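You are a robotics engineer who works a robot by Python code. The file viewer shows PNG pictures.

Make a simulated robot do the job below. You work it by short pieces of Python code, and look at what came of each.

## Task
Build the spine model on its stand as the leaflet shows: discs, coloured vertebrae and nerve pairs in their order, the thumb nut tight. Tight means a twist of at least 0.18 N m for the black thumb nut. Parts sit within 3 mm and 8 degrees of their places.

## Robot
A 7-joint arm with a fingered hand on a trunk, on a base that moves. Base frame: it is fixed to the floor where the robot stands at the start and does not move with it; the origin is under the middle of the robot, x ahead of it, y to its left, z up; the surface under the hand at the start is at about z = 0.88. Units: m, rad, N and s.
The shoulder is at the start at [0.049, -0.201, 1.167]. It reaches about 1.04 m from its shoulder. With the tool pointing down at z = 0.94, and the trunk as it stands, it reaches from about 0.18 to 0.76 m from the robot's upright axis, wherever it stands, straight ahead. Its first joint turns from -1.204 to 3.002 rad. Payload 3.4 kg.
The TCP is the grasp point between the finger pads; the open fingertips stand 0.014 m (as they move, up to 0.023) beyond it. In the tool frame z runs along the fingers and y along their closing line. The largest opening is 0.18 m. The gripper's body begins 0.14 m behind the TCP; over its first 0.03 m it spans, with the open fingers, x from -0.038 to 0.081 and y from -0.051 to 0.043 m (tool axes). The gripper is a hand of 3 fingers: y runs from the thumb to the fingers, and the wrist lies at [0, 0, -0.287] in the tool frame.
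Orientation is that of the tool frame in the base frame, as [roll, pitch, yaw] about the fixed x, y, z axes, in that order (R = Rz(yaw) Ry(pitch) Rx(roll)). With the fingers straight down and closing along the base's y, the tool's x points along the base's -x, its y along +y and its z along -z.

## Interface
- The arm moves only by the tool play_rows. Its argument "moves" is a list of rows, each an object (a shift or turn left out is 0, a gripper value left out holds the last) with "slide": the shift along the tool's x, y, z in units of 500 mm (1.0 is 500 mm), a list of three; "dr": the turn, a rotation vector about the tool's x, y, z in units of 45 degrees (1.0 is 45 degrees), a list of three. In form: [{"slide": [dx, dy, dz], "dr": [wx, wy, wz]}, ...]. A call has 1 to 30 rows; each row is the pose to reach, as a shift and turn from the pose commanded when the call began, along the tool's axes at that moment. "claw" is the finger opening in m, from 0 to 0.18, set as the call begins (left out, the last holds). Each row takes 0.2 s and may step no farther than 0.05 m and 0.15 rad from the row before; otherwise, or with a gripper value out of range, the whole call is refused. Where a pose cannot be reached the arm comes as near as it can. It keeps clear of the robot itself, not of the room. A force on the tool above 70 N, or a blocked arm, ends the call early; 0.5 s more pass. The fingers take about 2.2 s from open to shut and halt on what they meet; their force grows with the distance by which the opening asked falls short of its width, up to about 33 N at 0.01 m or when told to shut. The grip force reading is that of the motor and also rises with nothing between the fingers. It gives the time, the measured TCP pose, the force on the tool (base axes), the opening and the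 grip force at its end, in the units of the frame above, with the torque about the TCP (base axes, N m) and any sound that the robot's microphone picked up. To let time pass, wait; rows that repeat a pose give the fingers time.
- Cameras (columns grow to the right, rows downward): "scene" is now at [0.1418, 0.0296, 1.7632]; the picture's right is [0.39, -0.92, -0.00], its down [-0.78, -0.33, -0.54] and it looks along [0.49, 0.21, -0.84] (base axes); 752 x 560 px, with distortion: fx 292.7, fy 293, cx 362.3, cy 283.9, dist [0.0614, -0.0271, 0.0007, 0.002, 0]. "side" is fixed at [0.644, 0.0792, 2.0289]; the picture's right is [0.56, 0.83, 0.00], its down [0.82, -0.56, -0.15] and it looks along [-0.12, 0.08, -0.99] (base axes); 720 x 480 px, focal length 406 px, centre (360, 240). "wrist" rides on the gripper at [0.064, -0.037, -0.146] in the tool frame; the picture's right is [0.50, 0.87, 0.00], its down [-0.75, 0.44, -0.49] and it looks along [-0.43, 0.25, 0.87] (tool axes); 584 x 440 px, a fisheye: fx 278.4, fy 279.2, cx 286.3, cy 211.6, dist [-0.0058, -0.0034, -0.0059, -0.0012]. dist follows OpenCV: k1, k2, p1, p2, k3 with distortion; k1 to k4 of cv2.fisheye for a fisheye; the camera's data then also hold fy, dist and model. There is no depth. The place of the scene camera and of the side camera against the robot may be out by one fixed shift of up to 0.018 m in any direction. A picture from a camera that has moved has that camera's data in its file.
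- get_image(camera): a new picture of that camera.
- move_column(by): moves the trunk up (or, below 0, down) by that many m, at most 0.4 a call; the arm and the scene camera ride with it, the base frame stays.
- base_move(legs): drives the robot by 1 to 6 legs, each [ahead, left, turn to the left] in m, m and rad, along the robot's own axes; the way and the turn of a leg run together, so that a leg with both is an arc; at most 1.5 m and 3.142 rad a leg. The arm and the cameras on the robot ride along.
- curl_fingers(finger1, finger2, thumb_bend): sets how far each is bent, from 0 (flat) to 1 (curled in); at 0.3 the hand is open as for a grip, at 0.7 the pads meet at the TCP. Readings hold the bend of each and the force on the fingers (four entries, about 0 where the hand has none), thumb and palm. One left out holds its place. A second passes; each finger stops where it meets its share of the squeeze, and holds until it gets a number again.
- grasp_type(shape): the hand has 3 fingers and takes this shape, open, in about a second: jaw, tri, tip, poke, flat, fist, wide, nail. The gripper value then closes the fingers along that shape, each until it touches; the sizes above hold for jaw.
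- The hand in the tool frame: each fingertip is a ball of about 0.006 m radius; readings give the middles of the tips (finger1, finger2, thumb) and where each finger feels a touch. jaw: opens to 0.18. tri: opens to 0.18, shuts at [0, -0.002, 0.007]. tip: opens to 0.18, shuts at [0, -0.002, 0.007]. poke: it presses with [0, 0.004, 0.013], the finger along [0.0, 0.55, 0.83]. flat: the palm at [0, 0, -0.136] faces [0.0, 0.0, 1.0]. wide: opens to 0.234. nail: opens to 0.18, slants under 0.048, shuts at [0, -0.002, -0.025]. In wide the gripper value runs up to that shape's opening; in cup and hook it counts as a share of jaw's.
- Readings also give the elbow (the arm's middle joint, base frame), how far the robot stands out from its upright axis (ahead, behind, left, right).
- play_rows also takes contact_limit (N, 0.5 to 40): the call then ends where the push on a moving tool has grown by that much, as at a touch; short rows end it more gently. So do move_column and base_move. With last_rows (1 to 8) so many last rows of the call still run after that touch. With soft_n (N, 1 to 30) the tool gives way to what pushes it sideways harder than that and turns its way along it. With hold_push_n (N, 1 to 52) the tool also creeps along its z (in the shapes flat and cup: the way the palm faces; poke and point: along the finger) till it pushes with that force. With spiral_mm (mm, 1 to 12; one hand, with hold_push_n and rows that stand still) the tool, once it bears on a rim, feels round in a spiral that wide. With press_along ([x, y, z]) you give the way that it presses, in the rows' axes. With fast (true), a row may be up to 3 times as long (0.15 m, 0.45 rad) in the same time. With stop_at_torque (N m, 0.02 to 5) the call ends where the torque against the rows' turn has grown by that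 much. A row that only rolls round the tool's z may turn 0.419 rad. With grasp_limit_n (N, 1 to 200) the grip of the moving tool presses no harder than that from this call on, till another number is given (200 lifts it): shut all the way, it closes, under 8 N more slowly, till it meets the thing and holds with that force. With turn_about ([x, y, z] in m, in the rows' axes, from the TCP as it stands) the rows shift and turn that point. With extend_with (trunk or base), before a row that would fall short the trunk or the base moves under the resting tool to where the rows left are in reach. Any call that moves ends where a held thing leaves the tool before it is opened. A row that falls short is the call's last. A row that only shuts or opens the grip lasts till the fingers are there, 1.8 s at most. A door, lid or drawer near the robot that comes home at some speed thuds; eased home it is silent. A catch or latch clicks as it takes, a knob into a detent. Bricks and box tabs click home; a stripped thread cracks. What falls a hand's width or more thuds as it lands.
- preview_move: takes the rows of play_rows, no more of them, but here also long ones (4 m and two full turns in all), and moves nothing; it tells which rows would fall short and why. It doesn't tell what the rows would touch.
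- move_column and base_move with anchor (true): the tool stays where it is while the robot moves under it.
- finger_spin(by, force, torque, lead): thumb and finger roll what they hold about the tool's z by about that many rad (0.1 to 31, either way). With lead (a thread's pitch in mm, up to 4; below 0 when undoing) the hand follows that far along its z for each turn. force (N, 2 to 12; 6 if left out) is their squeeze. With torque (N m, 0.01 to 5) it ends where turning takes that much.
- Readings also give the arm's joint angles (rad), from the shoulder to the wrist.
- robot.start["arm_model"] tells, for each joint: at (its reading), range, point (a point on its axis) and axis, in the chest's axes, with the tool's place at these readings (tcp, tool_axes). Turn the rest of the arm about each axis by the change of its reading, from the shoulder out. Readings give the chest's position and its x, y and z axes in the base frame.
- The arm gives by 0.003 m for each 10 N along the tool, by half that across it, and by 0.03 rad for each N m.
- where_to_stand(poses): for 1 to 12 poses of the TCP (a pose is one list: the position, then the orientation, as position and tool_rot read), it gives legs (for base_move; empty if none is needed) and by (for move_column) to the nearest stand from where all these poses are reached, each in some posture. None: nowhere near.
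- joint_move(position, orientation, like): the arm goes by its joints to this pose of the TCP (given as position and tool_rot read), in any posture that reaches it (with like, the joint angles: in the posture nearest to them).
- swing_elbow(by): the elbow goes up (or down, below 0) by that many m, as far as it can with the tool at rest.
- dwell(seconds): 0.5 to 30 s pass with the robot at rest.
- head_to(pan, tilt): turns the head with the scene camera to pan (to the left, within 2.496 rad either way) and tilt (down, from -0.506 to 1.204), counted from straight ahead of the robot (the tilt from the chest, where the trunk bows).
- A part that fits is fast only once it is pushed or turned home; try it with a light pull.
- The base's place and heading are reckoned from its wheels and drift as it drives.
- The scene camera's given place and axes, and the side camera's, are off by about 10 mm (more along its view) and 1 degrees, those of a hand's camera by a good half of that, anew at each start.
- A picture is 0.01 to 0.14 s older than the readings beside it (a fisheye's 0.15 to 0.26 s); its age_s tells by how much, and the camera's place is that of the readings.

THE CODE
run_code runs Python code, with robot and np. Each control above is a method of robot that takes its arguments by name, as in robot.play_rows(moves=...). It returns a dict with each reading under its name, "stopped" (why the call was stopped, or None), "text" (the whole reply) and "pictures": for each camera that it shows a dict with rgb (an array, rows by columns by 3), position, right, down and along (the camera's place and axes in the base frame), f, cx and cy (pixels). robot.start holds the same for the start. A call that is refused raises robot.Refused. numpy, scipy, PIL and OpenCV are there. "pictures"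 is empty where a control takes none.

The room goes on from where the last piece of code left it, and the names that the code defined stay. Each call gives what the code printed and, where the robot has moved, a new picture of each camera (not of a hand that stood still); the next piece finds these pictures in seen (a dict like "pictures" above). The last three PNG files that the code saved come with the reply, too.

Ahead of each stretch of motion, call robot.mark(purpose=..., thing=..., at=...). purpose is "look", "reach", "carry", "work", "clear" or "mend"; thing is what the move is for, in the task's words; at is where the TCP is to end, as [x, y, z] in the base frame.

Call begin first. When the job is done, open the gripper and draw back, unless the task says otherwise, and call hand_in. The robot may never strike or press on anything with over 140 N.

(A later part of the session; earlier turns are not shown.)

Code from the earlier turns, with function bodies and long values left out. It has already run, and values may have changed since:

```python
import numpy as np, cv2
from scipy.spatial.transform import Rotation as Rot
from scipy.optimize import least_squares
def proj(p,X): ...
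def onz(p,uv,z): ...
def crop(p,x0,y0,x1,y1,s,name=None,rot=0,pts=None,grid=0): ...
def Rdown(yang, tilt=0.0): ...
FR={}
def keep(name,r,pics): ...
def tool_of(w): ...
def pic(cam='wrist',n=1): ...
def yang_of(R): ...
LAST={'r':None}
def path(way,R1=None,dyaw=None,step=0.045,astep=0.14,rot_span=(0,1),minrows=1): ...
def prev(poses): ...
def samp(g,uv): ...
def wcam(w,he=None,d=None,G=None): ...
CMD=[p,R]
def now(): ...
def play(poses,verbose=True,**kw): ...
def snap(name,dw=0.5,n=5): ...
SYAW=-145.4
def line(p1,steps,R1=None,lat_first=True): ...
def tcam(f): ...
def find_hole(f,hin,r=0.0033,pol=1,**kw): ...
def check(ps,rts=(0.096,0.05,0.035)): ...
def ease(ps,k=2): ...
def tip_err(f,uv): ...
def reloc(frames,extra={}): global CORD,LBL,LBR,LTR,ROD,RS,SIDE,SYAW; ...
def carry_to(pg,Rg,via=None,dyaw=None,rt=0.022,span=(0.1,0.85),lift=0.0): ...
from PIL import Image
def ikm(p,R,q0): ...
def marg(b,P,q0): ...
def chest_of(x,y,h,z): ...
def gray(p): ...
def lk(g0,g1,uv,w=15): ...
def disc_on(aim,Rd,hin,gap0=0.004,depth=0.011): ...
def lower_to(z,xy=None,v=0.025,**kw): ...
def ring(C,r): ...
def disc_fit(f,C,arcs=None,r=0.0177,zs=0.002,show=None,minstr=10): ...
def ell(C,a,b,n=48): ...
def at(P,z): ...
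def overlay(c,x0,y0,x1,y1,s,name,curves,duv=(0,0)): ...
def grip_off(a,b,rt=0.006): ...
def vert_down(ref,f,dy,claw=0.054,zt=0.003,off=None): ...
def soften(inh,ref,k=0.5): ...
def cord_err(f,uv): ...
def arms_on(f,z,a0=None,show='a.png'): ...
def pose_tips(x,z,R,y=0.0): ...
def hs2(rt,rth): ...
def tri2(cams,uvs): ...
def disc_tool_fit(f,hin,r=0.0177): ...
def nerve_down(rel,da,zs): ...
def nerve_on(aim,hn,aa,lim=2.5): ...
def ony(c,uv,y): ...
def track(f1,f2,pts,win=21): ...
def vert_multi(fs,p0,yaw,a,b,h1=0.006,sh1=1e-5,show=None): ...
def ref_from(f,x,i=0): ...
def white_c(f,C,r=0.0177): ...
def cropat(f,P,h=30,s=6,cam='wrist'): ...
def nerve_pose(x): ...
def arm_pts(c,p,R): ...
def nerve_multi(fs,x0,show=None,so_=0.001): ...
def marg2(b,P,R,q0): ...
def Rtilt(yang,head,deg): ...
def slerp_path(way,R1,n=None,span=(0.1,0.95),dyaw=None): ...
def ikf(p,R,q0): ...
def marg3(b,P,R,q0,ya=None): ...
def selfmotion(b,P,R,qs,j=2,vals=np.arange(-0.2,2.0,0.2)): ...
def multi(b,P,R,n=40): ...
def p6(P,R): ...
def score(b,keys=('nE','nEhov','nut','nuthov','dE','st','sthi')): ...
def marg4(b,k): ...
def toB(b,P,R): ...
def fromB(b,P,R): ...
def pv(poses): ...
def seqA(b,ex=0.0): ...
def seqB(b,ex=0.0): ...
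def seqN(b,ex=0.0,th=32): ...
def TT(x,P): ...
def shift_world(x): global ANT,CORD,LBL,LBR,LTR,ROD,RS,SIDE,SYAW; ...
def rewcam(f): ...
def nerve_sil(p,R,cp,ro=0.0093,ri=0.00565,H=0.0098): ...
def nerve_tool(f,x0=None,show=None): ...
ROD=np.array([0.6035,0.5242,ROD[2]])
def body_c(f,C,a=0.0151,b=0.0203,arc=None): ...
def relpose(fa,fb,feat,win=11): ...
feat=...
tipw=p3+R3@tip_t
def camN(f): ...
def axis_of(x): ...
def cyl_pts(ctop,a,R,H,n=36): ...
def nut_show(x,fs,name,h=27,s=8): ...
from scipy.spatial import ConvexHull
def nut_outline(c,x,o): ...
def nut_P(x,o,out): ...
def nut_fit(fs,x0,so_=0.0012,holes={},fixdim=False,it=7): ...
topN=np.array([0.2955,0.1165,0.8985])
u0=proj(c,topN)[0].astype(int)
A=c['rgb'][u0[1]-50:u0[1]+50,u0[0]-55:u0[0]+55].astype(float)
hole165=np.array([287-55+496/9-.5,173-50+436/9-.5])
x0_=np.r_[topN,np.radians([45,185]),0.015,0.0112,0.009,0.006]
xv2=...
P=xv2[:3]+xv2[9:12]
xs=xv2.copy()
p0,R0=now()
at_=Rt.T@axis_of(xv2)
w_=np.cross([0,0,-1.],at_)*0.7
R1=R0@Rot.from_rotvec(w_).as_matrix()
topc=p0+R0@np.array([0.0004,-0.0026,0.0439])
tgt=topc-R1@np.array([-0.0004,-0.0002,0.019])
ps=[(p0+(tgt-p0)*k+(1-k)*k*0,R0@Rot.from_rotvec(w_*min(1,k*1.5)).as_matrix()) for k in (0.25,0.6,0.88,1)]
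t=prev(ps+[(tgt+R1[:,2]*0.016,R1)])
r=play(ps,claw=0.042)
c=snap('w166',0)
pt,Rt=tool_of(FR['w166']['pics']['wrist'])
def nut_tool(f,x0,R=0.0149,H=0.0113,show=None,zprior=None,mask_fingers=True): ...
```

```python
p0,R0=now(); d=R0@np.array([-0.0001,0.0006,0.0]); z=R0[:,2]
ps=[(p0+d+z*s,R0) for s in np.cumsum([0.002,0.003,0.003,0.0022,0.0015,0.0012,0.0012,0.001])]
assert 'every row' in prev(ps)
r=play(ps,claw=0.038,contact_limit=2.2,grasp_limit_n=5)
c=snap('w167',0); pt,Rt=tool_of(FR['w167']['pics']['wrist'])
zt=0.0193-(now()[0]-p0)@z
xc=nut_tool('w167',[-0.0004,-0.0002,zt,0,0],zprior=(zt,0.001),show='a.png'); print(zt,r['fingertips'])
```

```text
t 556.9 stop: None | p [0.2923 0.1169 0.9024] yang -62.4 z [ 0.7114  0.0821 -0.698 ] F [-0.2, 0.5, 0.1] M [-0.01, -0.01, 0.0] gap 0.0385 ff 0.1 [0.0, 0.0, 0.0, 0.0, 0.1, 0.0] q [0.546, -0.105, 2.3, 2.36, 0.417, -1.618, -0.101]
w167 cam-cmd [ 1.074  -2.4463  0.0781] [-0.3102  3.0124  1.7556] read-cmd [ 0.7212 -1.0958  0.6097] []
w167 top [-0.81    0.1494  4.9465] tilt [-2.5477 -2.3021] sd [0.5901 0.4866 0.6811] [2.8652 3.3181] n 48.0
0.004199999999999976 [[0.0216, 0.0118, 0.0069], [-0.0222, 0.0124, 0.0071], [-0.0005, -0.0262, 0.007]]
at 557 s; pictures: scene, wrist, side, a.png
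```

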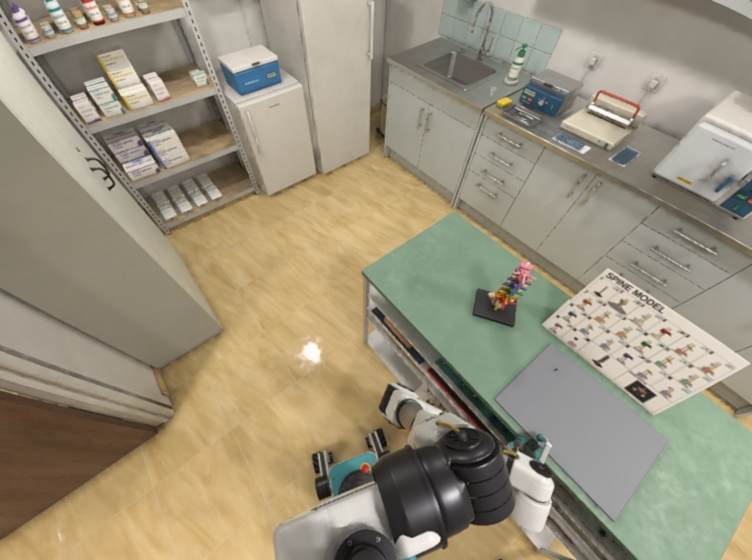

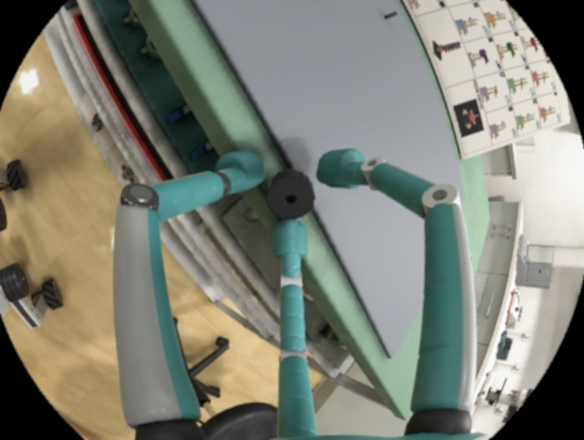

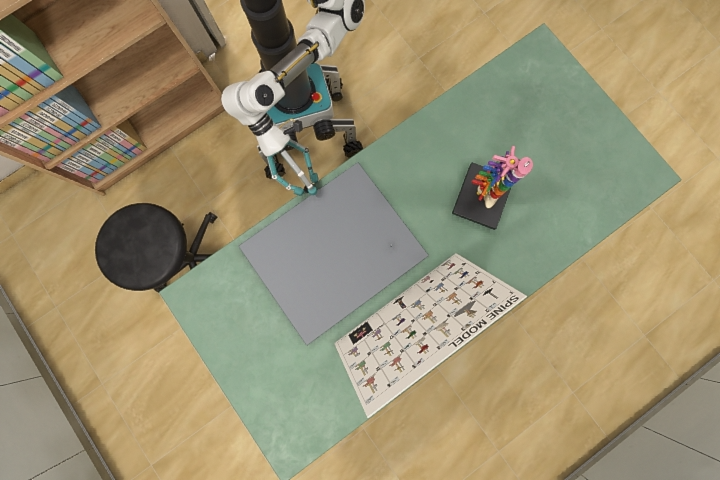

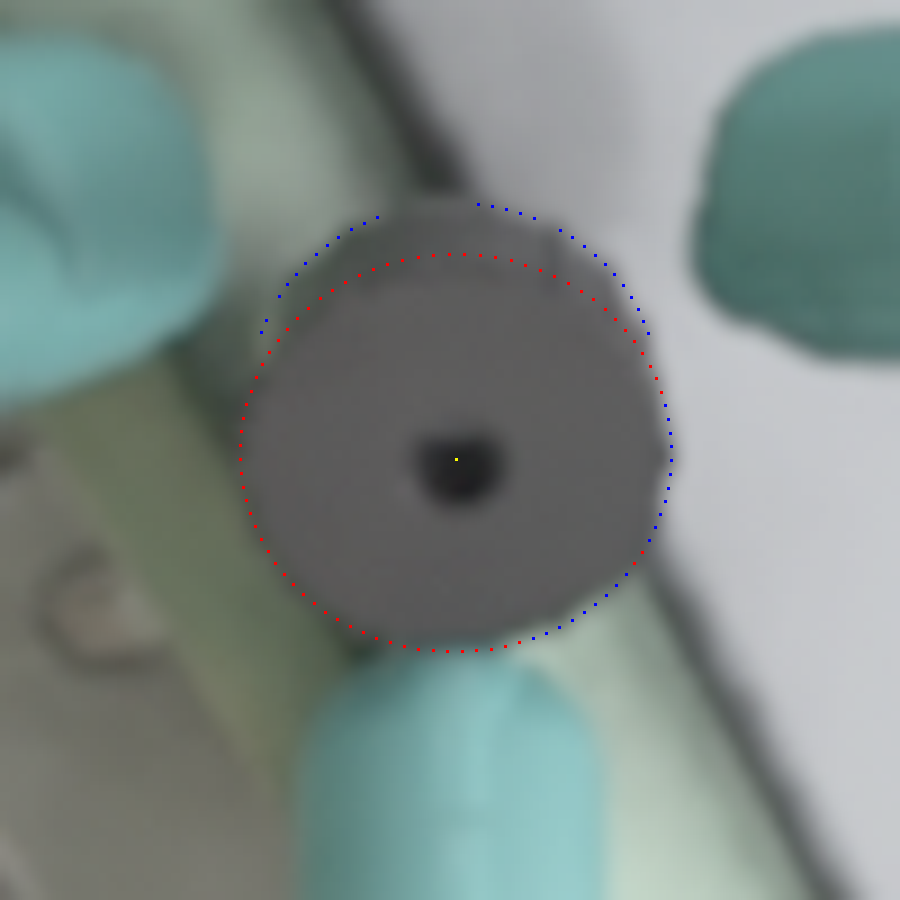

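```python
p0,R0=now(); z=R0[:,2]; d=R0@np.array([-0.0002,0.0003,0.0])
r=play([(p0+d+z*s,R0) for s in (0.0004,0.0012,0.002,0.0024)],claw=0.0345,contact_limit=2.2)
r=play([now()]*4,claw=0,grasp_limit_n=5)
ff=r['finger forces']
if min(ff[0],ff[1],ff[4])<2: r=play([now()]*3)
c=snap('w168',0); print(r['fingertips'])
xd_=nut_tool('w168',[0,0,0.0025,0,0],zprior=(0.0025,0.001),show='a.png')
```

```text
t 558.3 stop: None | p [0.2921 0.1193 0.9012] yang -62.2 z [ 0.7095  0.0848 -0.6996] F [-1.5, 0.4, 1.9] M [-0.01, 0.04, -0.02] gap 0.0339 ff 0.0 [0.0, 0.2, 0.1, 0.1, 1.5, 0.0] q [0.545, -0.103, 2.297, 2.353, 0.414, -1.611, -0.101]
   > touch: [-, [-0.0213, 0.0088, 0.0136], [-0.0039, -0.0247, 0.0144]]
t 559.6 stop: None | p [0.2941 0.1188 0.9002] yang -62.3 z [ 0.7109  0.083  -0.6984] F [0.6, 0.1, 0.4] M [0.0, -0.01, 0.0] gap 0.0263 ff 5.2 [4.2, 4.2, 0.1, 0.0, 4.4, 0.0] q [0.546, -0.103, 2.297, 2.353, 0.414, -1.609, -0.101]
   > mean force: [-0.06, 0.03, 0.65]
   > touch: [[0.0119, 0.007, 0.0066], [-0.0144, 0.008, 0.0072], [0.0001, -0.0142, 0.0073]]
w168 cam-cmd [ 1.7323 -0.4131  0.3083] [-1.1087  1.9455  2.6302] read-cmd [0.7935 0.9666 0.1063] ['mean force: [-0.06, 0.03, 0.65]']
[[0.0151, 0.0091, 0.0063], [-0.0172, 0.0099, 0.0068], [-0.0013, -0.0177, 0.0069]]
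w168 top [-0.072  -0.0052  1.2765] tilt [ 2.6373 -1.5135] sd [0.3896 0.351  1.1157] [3.8502 3.5508] n 31.0
at 560 s; pictures: scene, wrist, side, a.png
```

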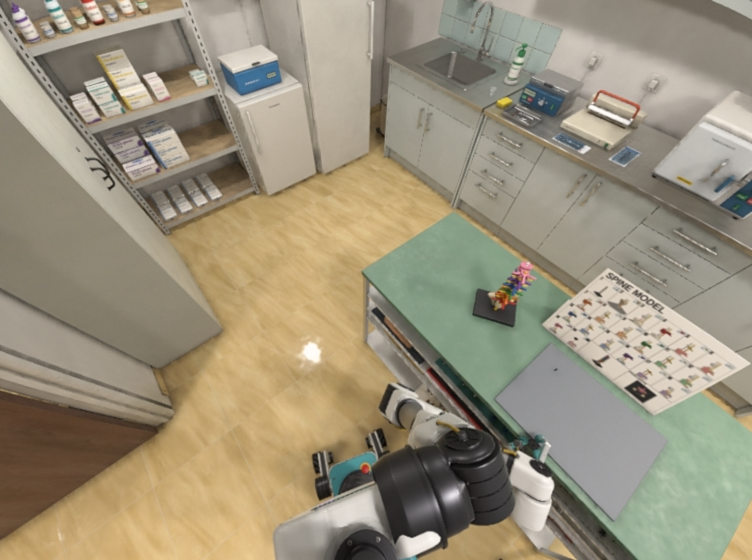

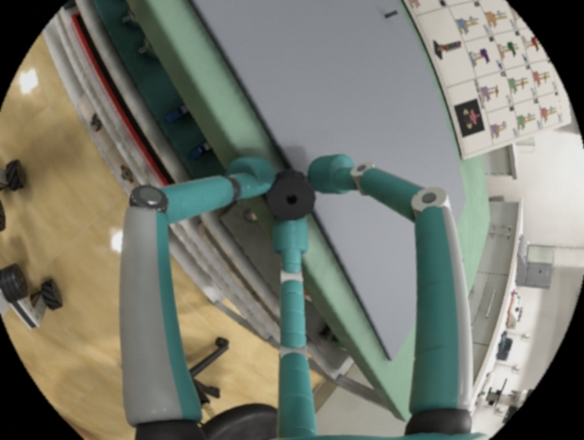

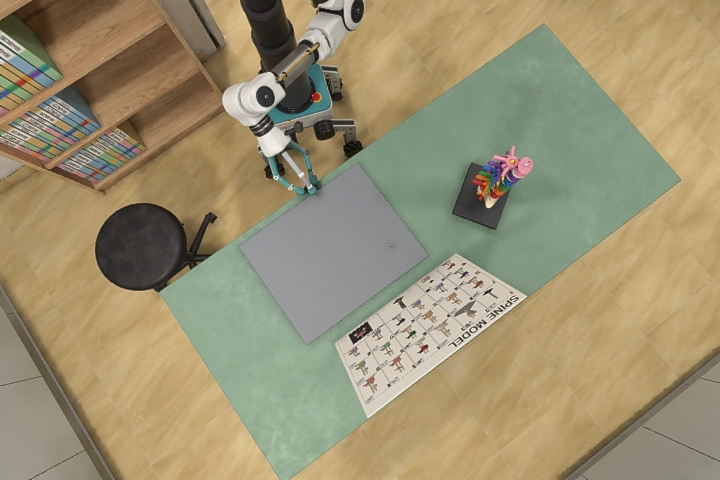

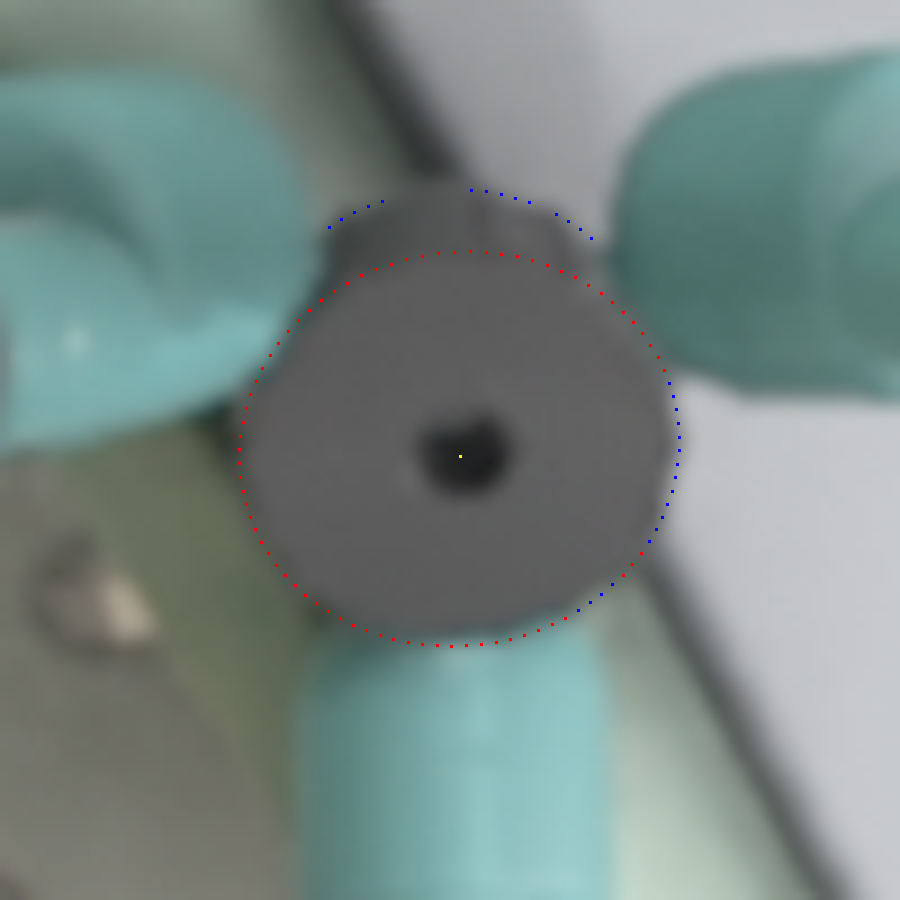

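```python
hin=np.array([0.0,0.0,0.0018]); Rd=Rdown(SYAW+120); RODc=np.array([0.6020,0.5257,ROD[2]]); HN=0.0175
pg=RODc+[0,0,HN+0.013]-Rd@hin; print(pg)
p0,R0=now(); z=R0[:,2]
for via in ([p0+[0.02,0.01,0.06],[0.41,0.25,1.07],[0.54,0.42,1.21]],[p0+[0.04,0.0,0.05],[0.45,0.18,1.05],[0.56,0.40,1.21]]):
    ps=[(p0+np.array([0.1,0,1])*s,R0) for s in (0.004,0.012)]
    keepc=now(); CMD[0]=ps[-1][0]
    ps+=ease(path(via+[pg+[0,-0.028,0]],Rd,dyaw=yang_of(Rd)+55,rot_span=(0.0,0.8),step=0.045,astep=0.14))
    CMD[0],CMD[1]=keepc
    t=prev(ps+[(pg,Rd),(pg-[0,0,0.035],Rd)]); print(len(ps),t.split('\n')[0]); check(ps,(0.02,))
    print('  max step',max(np.linalg.norm(Rot.from_matrix(b_[1]@a_[1].T).as_rotvec()) for a_,b_ in zip(ps[:-1],ps[1:])),[round(yang_of(p[1])) for p in ps])
```

```text
[0.602  0.5257 1.2202]
19 every row is in reach
 r 0.02 stand 0.023 leaf 0.255
  max step 0.0837141655494307 [-62, -62, -60, -57, -53, -49, -46, -43, -40, -37, -34, -31, -28, -26, -26, -26, -26, -26, -26]
19 every row is in reach
 r 0.02 stand 0.023 leaf 0.245
  max step 0.08371416554943051 [-62, -62, -60, -57, -53, -49, -46, -43, -40, -37, -34, -31, -28, -26, -26, -26, -26, -26, -26]
at 560 s; pictures: scene, wrist, side
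```

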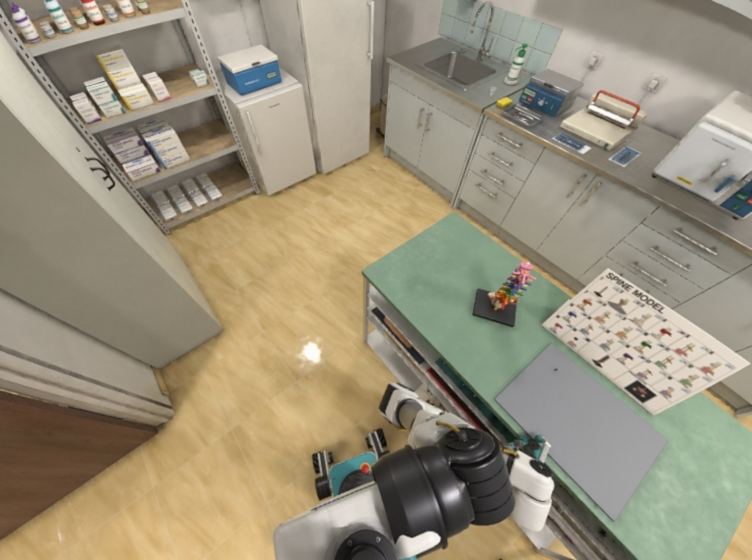

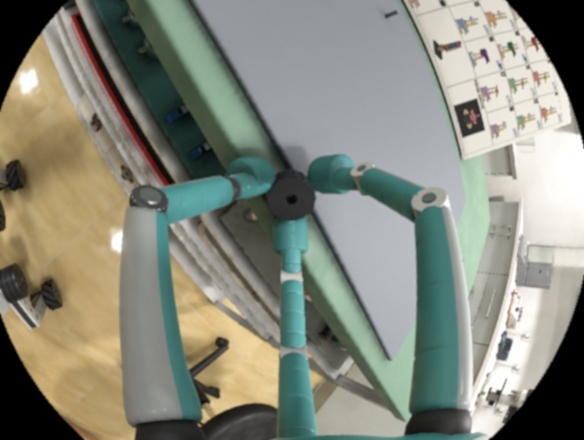

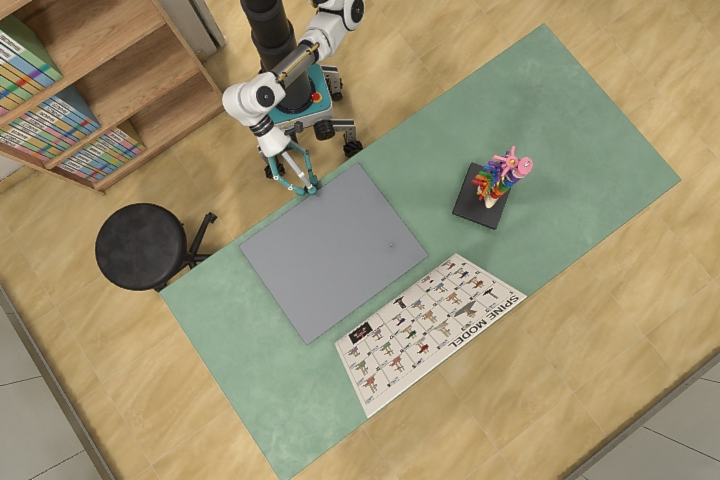

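```python
via=[p0+[0.025,0.008,0.055],[0.42,0.23,1.06],[0.545,0.415,1.21]]
ps=[(p0+np.array([0.1,0,1])*s,R0) for s in (0.004,0.012)]
keepc=now(); CMD[0]=ps[-1][0]
ps+=ease(path(via+[pg+[0,-0.028,0]],Rd,dyaw=yang_of(Rd)+55,rot_span=(0.0,0.8),step=0.045,astep=0.14))
CMD[0],CMD[1]=keepc
t=prev(ps+[(pg,Rd),(pg-[0,0,0.035],Rd)]); assert 'every row' in t,t
robot.mark(purpose='carry',thing='thumb nut',at=[float(pg[0]),float(pg[1]),1.207])
r=play(ps); print(r['elbow'],[l for l in r['text'].split('\n') if 'allow' in l])
c=snap('w169')
xe=nut_tool('w169',xd_,zprior=(0.0018,0.001),show='a.png')
u0=proj(c,ROD)[0].astype(int); overlay(c,u0[0]-60,u0[1]-50,u0[0]+60,u0[1]+60,8,'b.png',[([ROD],'red')]); print(u0)
```

```text
t 564.7 stop: None | p [0.6021 0.4985 1.219 ] yang -26.2 z [ 0.0019  0.0002 -1.    ] F [0.5, -0.4, 0.5] M [-0.03, -0.01, 0.02] gap 0.0262 ff 5.1 [4.3, 4.3, 0.0, 0.1, 4.2, 0.0] q [1.658, 0.483, 1.297, 0.733, -1.445, -1.773, 0.508]
   > touch: [[0.0116, 0.0074, 0.0074], [-0.0126, 0.0079, 0.007], [-0.0002, -0.0141, 0.007]]
[0.2436, 0.5165, 1.4408] ["joints allow a turn about the tool's z of: [2.443, -3.491]"]
w169 cam-cmd [ 1.2022 -1.2432 -0.5109] [-0.8958 -3.0146  4.0218] read-cmd [ 0.1     0.6    -1.1929] ['mean force: [0.19, -0.32, -0.38]']
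w169 top [ 0.7345 -0.3311  1.0808] tilt [ 5.4781 -2.5512] sd [0.276  0.2201 0.401 ] [1.9242 2.1407] n 52.0
[292 141]
at 565 s; pictures: scene, wrist, side, a.png, b.png
```

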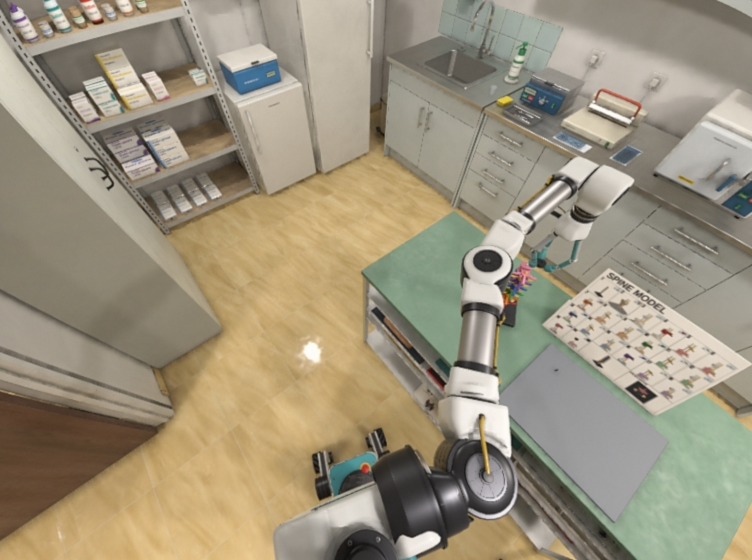

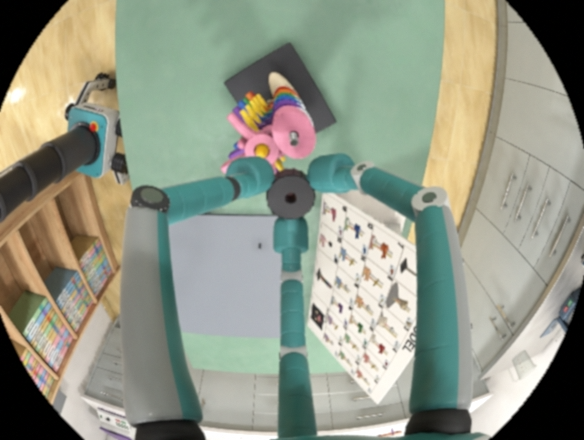

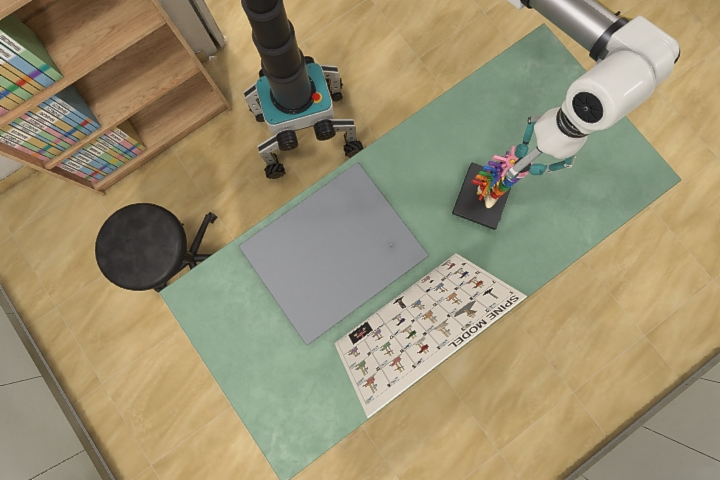

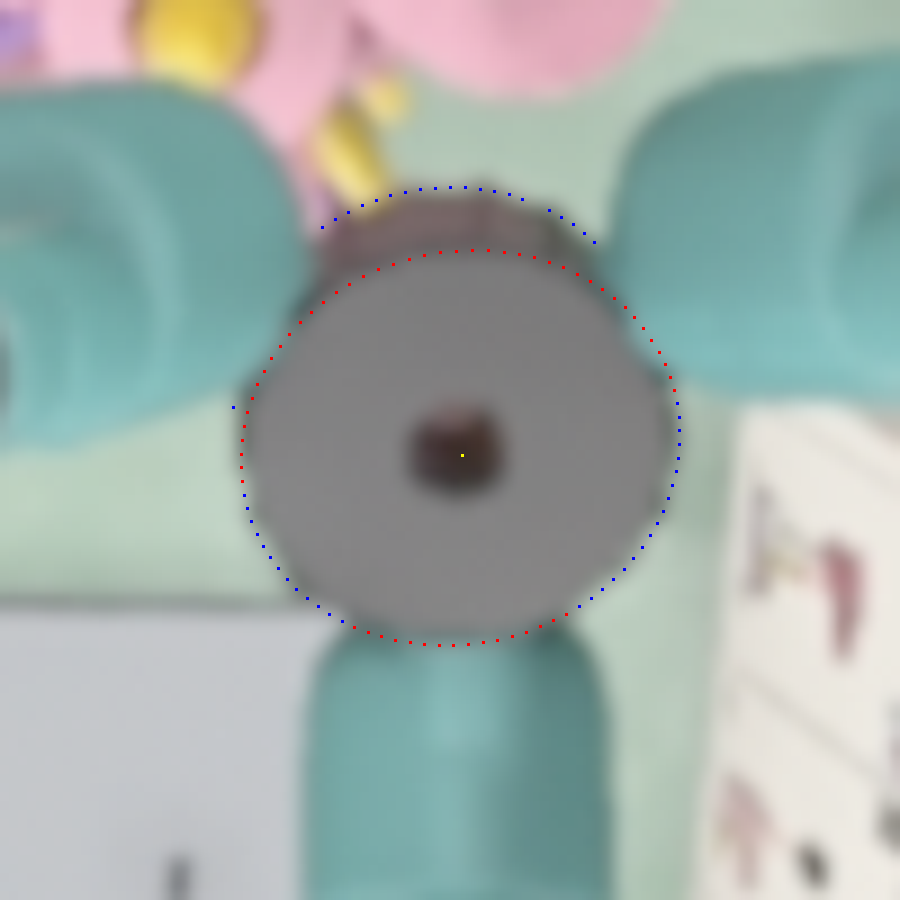

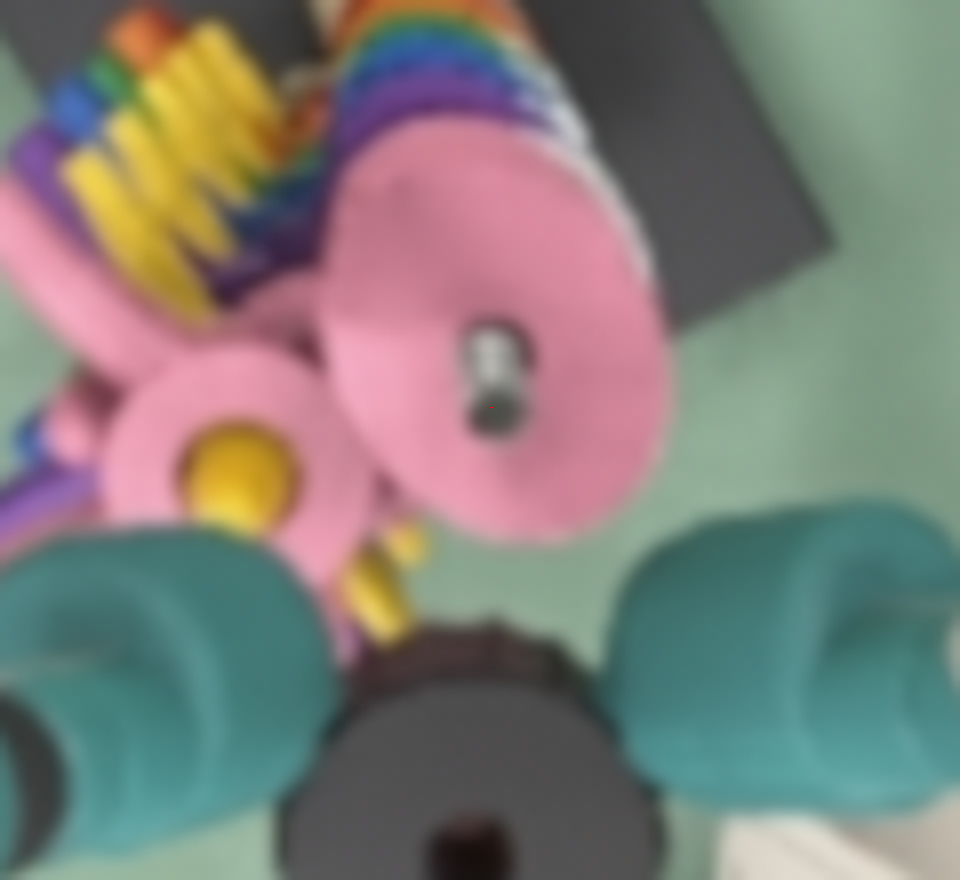

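```python
hn_=find_hole('w169',[0.0003,-0.0003,0.0015],r=0.003)
uvt=(u0[0]-60+497/8-0.5,u0[1]-50+412/8-0.5); e=tip_err('w169',uvt)
Cb,relb,_=body_c('w169',onz(c,(u0[0]-60+497/8-0.5,u0[1]-50+345/8-0.5),1.1675),a=0.0149,b=0.0190)
tipoff=(onz(c,uvt,ROD[2])-Cb)[:2]; print('tip - body centre',tipoff*1e3)
aim=ROD+e; pg=np.array([aim[0],aim[1],ROD[2]+HN+0.005])-Rd@hn_
p0,R0=now(); ps=ease(path([[pg[0]+0.1*(p0[0]-pg[0]),pg[1]+0.1*(p0[1]-pg[1]),p0[2]-0.002],pg],Rd,step=0.016,rot_span=(0,0.6)),1); assert 'every row' in prev(ps)
r=play(ps)
c=snap('w170',0); hn_=find_hole('w170',hn_,r=0.003); pt,Rt=tool_of(FR['w170']['pics']['wrist'])
Cb2,relb2,pts=body_c('w170',Cb,a=0.0149,b=0.0190,arc=lambda u:u[:,1]<170)
print('tip - hole',(relb2[:2]+tipoff-(Rt@hn_)[:2])*1e3)
p7,R7=relpose('w151','w170',feat[:-1]); hb=p7+R7@(hn_+[0,0,HN]); print('nut hole bottom',hb,'tip-hole',(tipw-hb)[:2]*1e3)
im=crop(c,235,110,350,240,8,'a.png',pts=pts)
```

```text
hole in tool [ 0.3382 -0.5541  1.5   ] r 3.24 e 0.31
tip seen, in commanded coordinates, minus ROD [-0.6723  0.7789  0.    ]
w169 body [0.605  0.5236 1.1675] n 72 res 0.15
tip - body centre [-0.9837  0.272 ]
t 566.4 stop: None | p [0.6046 0.526  1.212 ] yang -26.2 z [ 0.0019  0.0002 -1.    ] F [-0.6, 0.6, -0.8] M [-0.01, 0.02, -0.01] gap 0.0263 ff 5.5 [4.1, 4.6, 0.1, 0.0, 4.6, 0.0] q [1.651, 0.487, 1.299, 0.656, -1.426, -1.761, 0.585]
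   > touch: [[0.0124, 0.0075, 0.0067], [-0.0134, 0.0084, 0.0072], [-0.0002, -0.014, 0.0069]]
w170 cam-cmd [ 0.7997 -2.4954  0.2465] [-1.6861 -2.7872  2.7367] read-cmd [1.4261 1.5702 0.1071] []
hole in tool [ 0.4619 -0.6077  1.5   ] r 3.27 e 0.23
w170 body [0.6053 0.5234 1.1675] n 35 res 0.00
tip - hole [0.7204 1.009 ]
w170 corr [-0.5417  2.0031 -0.4413 -0.7956  1.0977  0.7642] res [0.2 0.2 0.2 0.3 0.7 0.1 0.4 0.  0.2 0.2 0.2 0.8 0.4]
nut hole bottom [0.6031 0.5246 1.1927] tip-hole [-0.6086  0.2426]
at 566 s; pictures: scene, wrist, side, a.png
```

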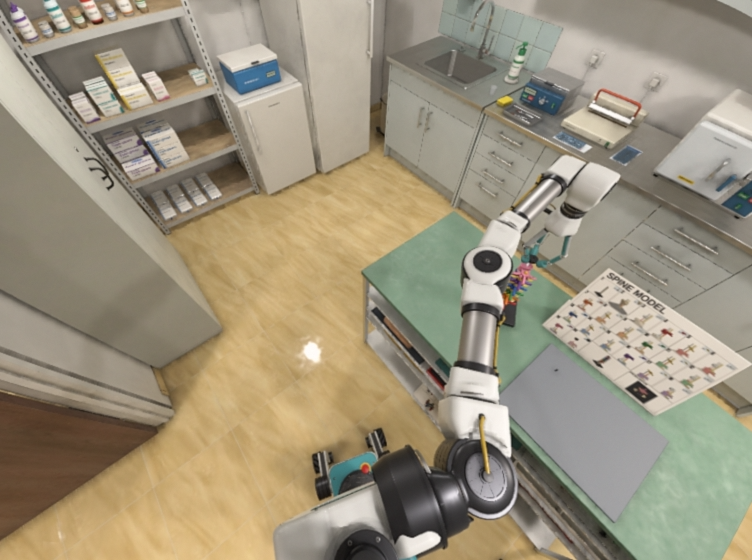

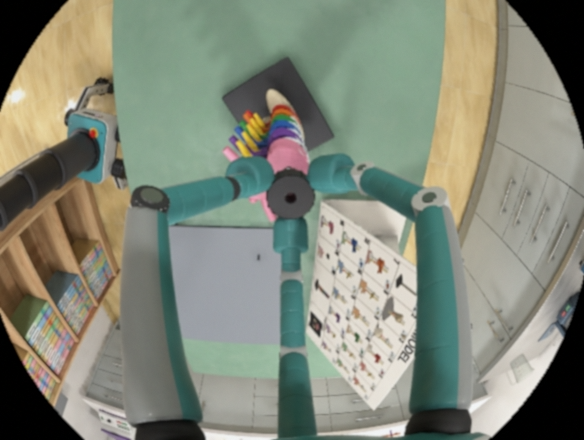

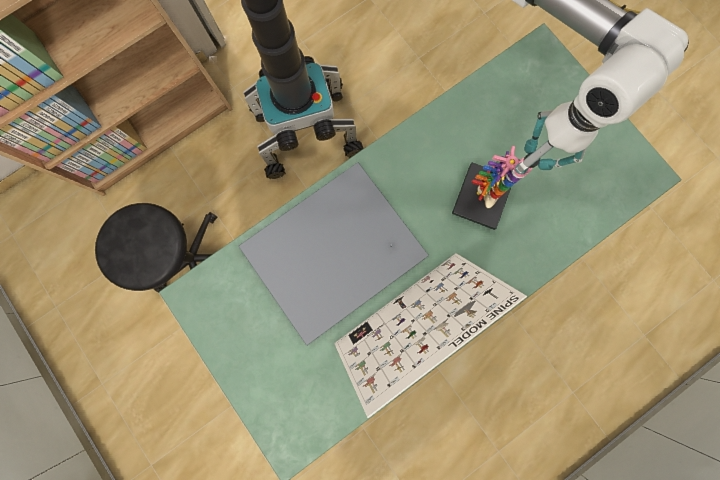

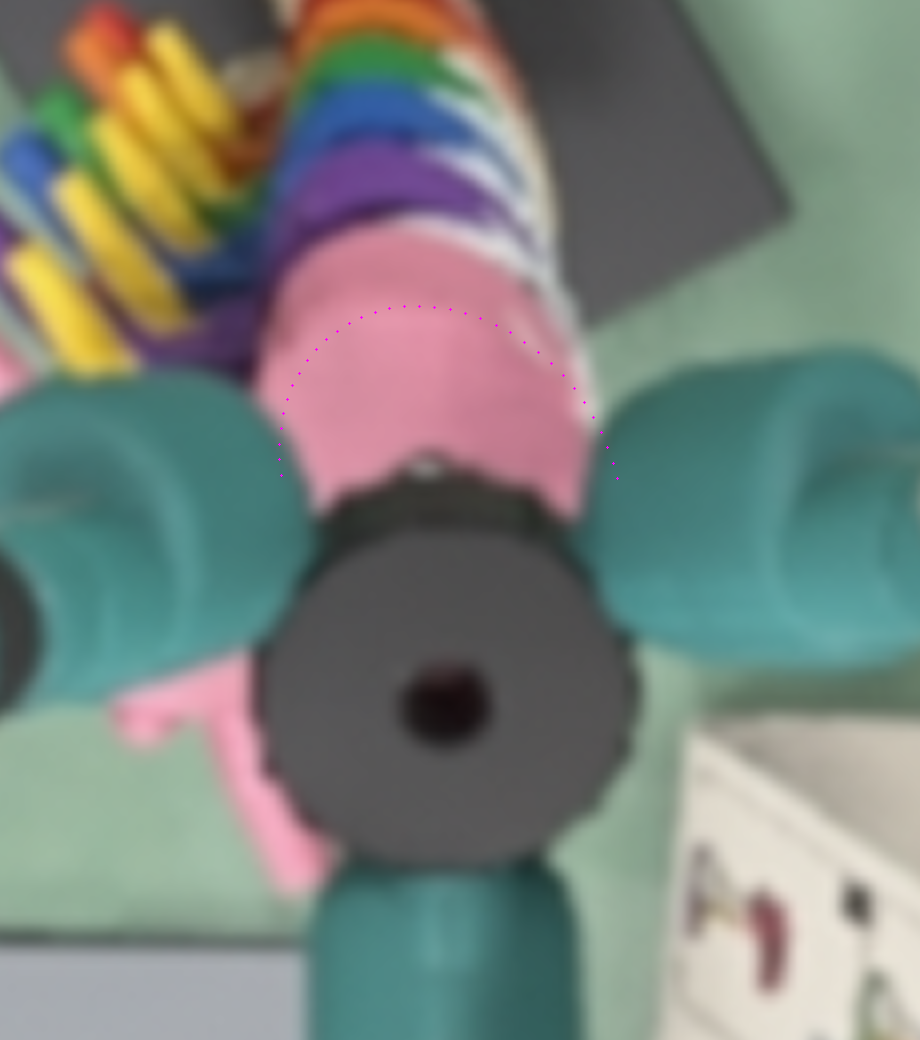

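```python
xy=now()[0][:2]+[-0.0007,0.0002]
r=play(line(xy,[0.0012]+[0.0013]*12),contact_limit=2.2)
c=snap('w171',0); h3=find_hole('w171',hn_,r=0.003)
p7,R7=relpose('w151','w171',feat[:-1]); hb=p7+R7@(h3+[0,0,HN]); print('nut hole bottom',hb,'tip-hole',(tipw-hb)*1e3)
im=crop(c,235,110,350,240,8,'a.png')
```

```text
t 569.5 stop: None | p [0.6029 0.525  1.1963] yang -26.2 z [ 0.0019  0.0002 -1.    ] F [0.9, -0.5, 1.2] M [0.0, 0.0, -0.01] gap 0.0265 ff 5.2 [4.4, 4.5, 0.1, 0.1, 4.2, 0.0] q [1.62, 0.475, 1.311, 0.682, -1.41, -1.745, 0.574]
   > touch: [[0.012, 0.007, 0.0073], [-0.013, 0.0083, 0.0065], [-0.0001, -0.0146, 0.0067]]
w171 cam-cmd [ 0.2664 -0.7833 -0.8042] [-0.9047 -4.1705  2.2538] read-cmd [0.4261 0.3702 1.2071] []
hole in tool [ 0.7661 -0.7081  1.5   ] r 3.46 e 0.32
w171 corr [-0.7487  0.9643  0.1258 -0.4052  1.7786  1.0077] res [0.1 0.2 0.4 0.1 0.2 0.2 0.4 0.4 0.1 0.  0.1 1.3 0.2]
nut hole bottom [0.6017 0.5258 1.1754] tip-hole [ 0.7741 -0.9703 12.4846]
at 570 s; pictures: scene, wrist, side, a.png
```

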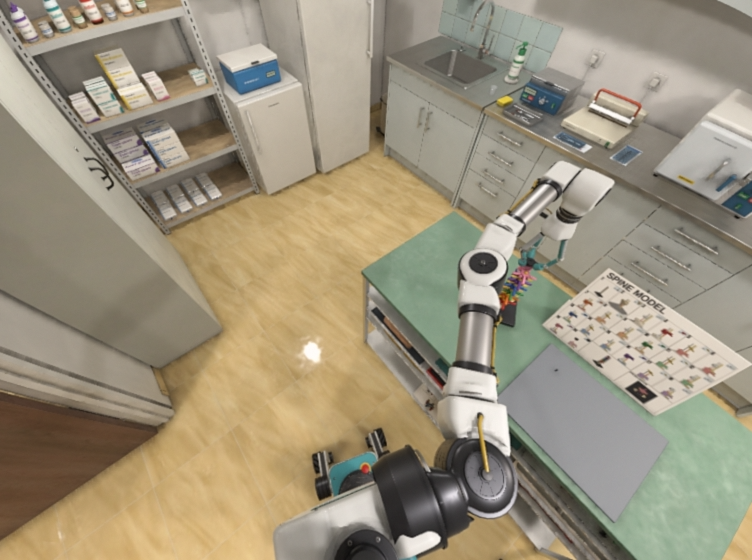

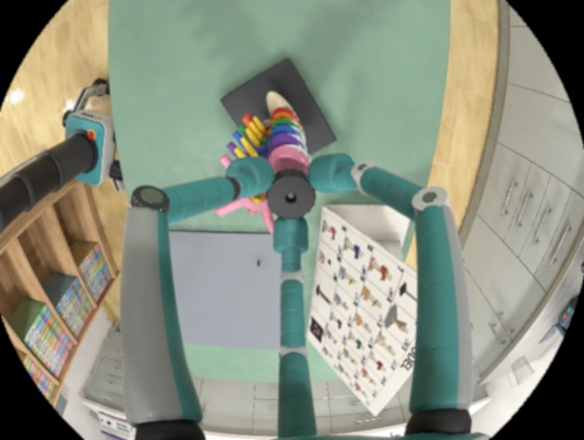

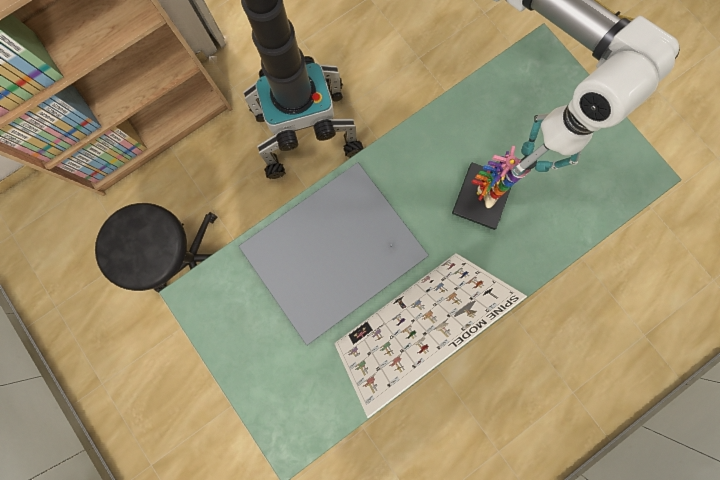

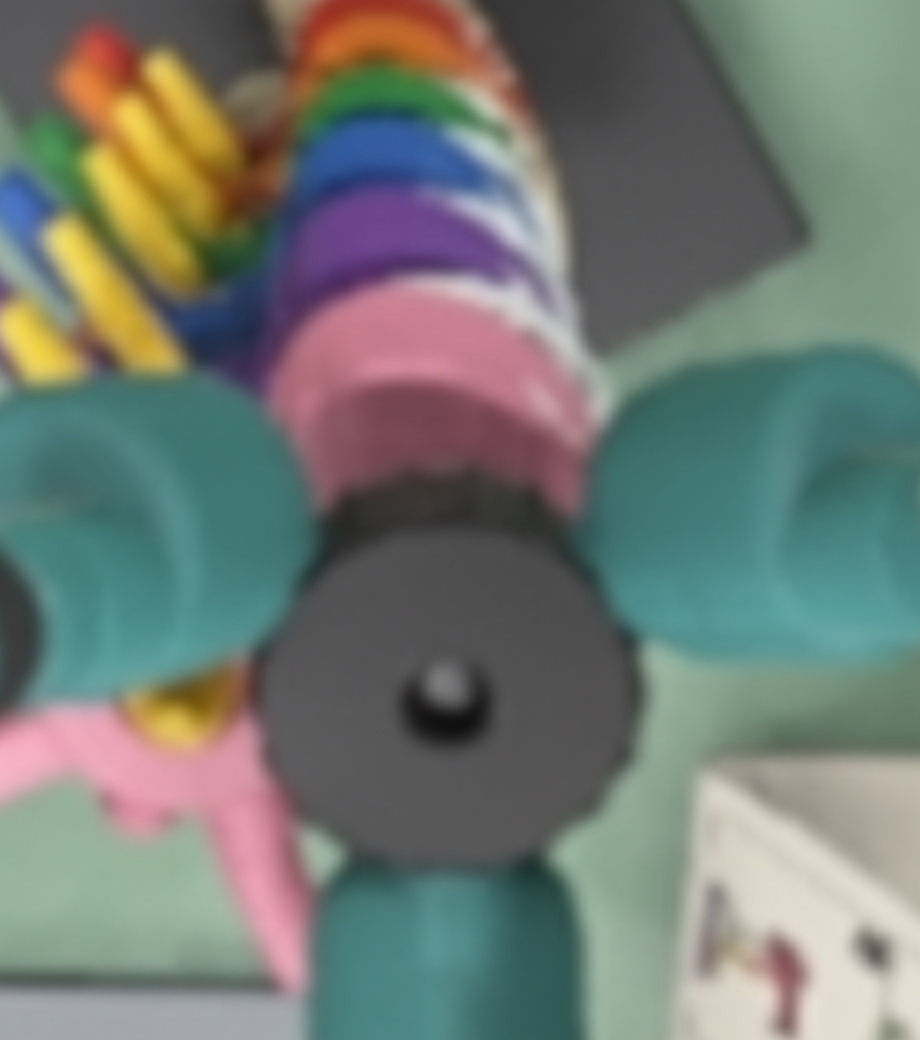

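```python
xy=now()[0][:2]+[0.0003,-0.0003]
r=play(line(xy,[0.001]*10),contact_limit=2.5)
c=snap('w172',0.5); h3=find_hole('w172',hn_,r=0.003)
p7,R7=relpose('w151','w172',feat[:-1]); hb=p7+R7@(hn_+[0,0,HN]); print('nut hole bottom',hb,'tip-hole',(tipw-hb)*1e3)
im=crop(c,235,110,350,240,8,'a.png')
```

```text
t 571.0 stop: stopped in row 5: the force on the tool changed by as much as was asked; the commanded pose now lies on the row's line, as far along as the tool got | p [0.6027 0.5251 1.192 ] yang -26.2 z [ 0.0023  0.0011 -1.    ] F [-0.1, 0.8, 0.9] M [0.03, -0.05, 0.01] gap 0.0262 ff 4.9 [4.6, 4.4, 0.0, 0.0, 4.4, 0.1] q [1.614, 0.475, 1.311, 0.686, -1.405, -1.742, 0.571]
   > touch: [[0.0125, 0.0067, 0.0075], [-0.0122, 0.0078, 0.0064], [-0.0003, -0.0137, 0.0067]]
   > stopped in row 5: the force on the tool changed by as much as was asked; the commanded pose now lies on the row's line, as far along as the tool got
   cmd now [0.6026 0.5251 1.1927] moved by [-0.1901  0.7591  7.5878] [-0.0835  0.4336  0.0959] fit 0.87
w172 cam-cmd [ 1.3484 -1.5685  0.8617] [ 0.988  -2.2584  3.9884] read-cmd [ 0.2163 -0.0889 -0.6806] ['mean force: [0.62, 1.91, 0.69]']
hole in tool [ 1.5281 -0.7446  1.5   ] r 3.87 e 0.08
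w172 corr [-1.9221  0.6752 -1.9867 -1.2517 -1.603  -0.4928] res [0.2 0.2 0.3 0.2 0.4 0.2 0.5 0.2 0.  0.1 0.  1.8 0.3]
nut hole bottom [0.6017 0.5249 1.1726] tip-hole [ 0.7804 -0.056  15.3428]
at 572 s; pictures: scene, wrist, side, a.png
```

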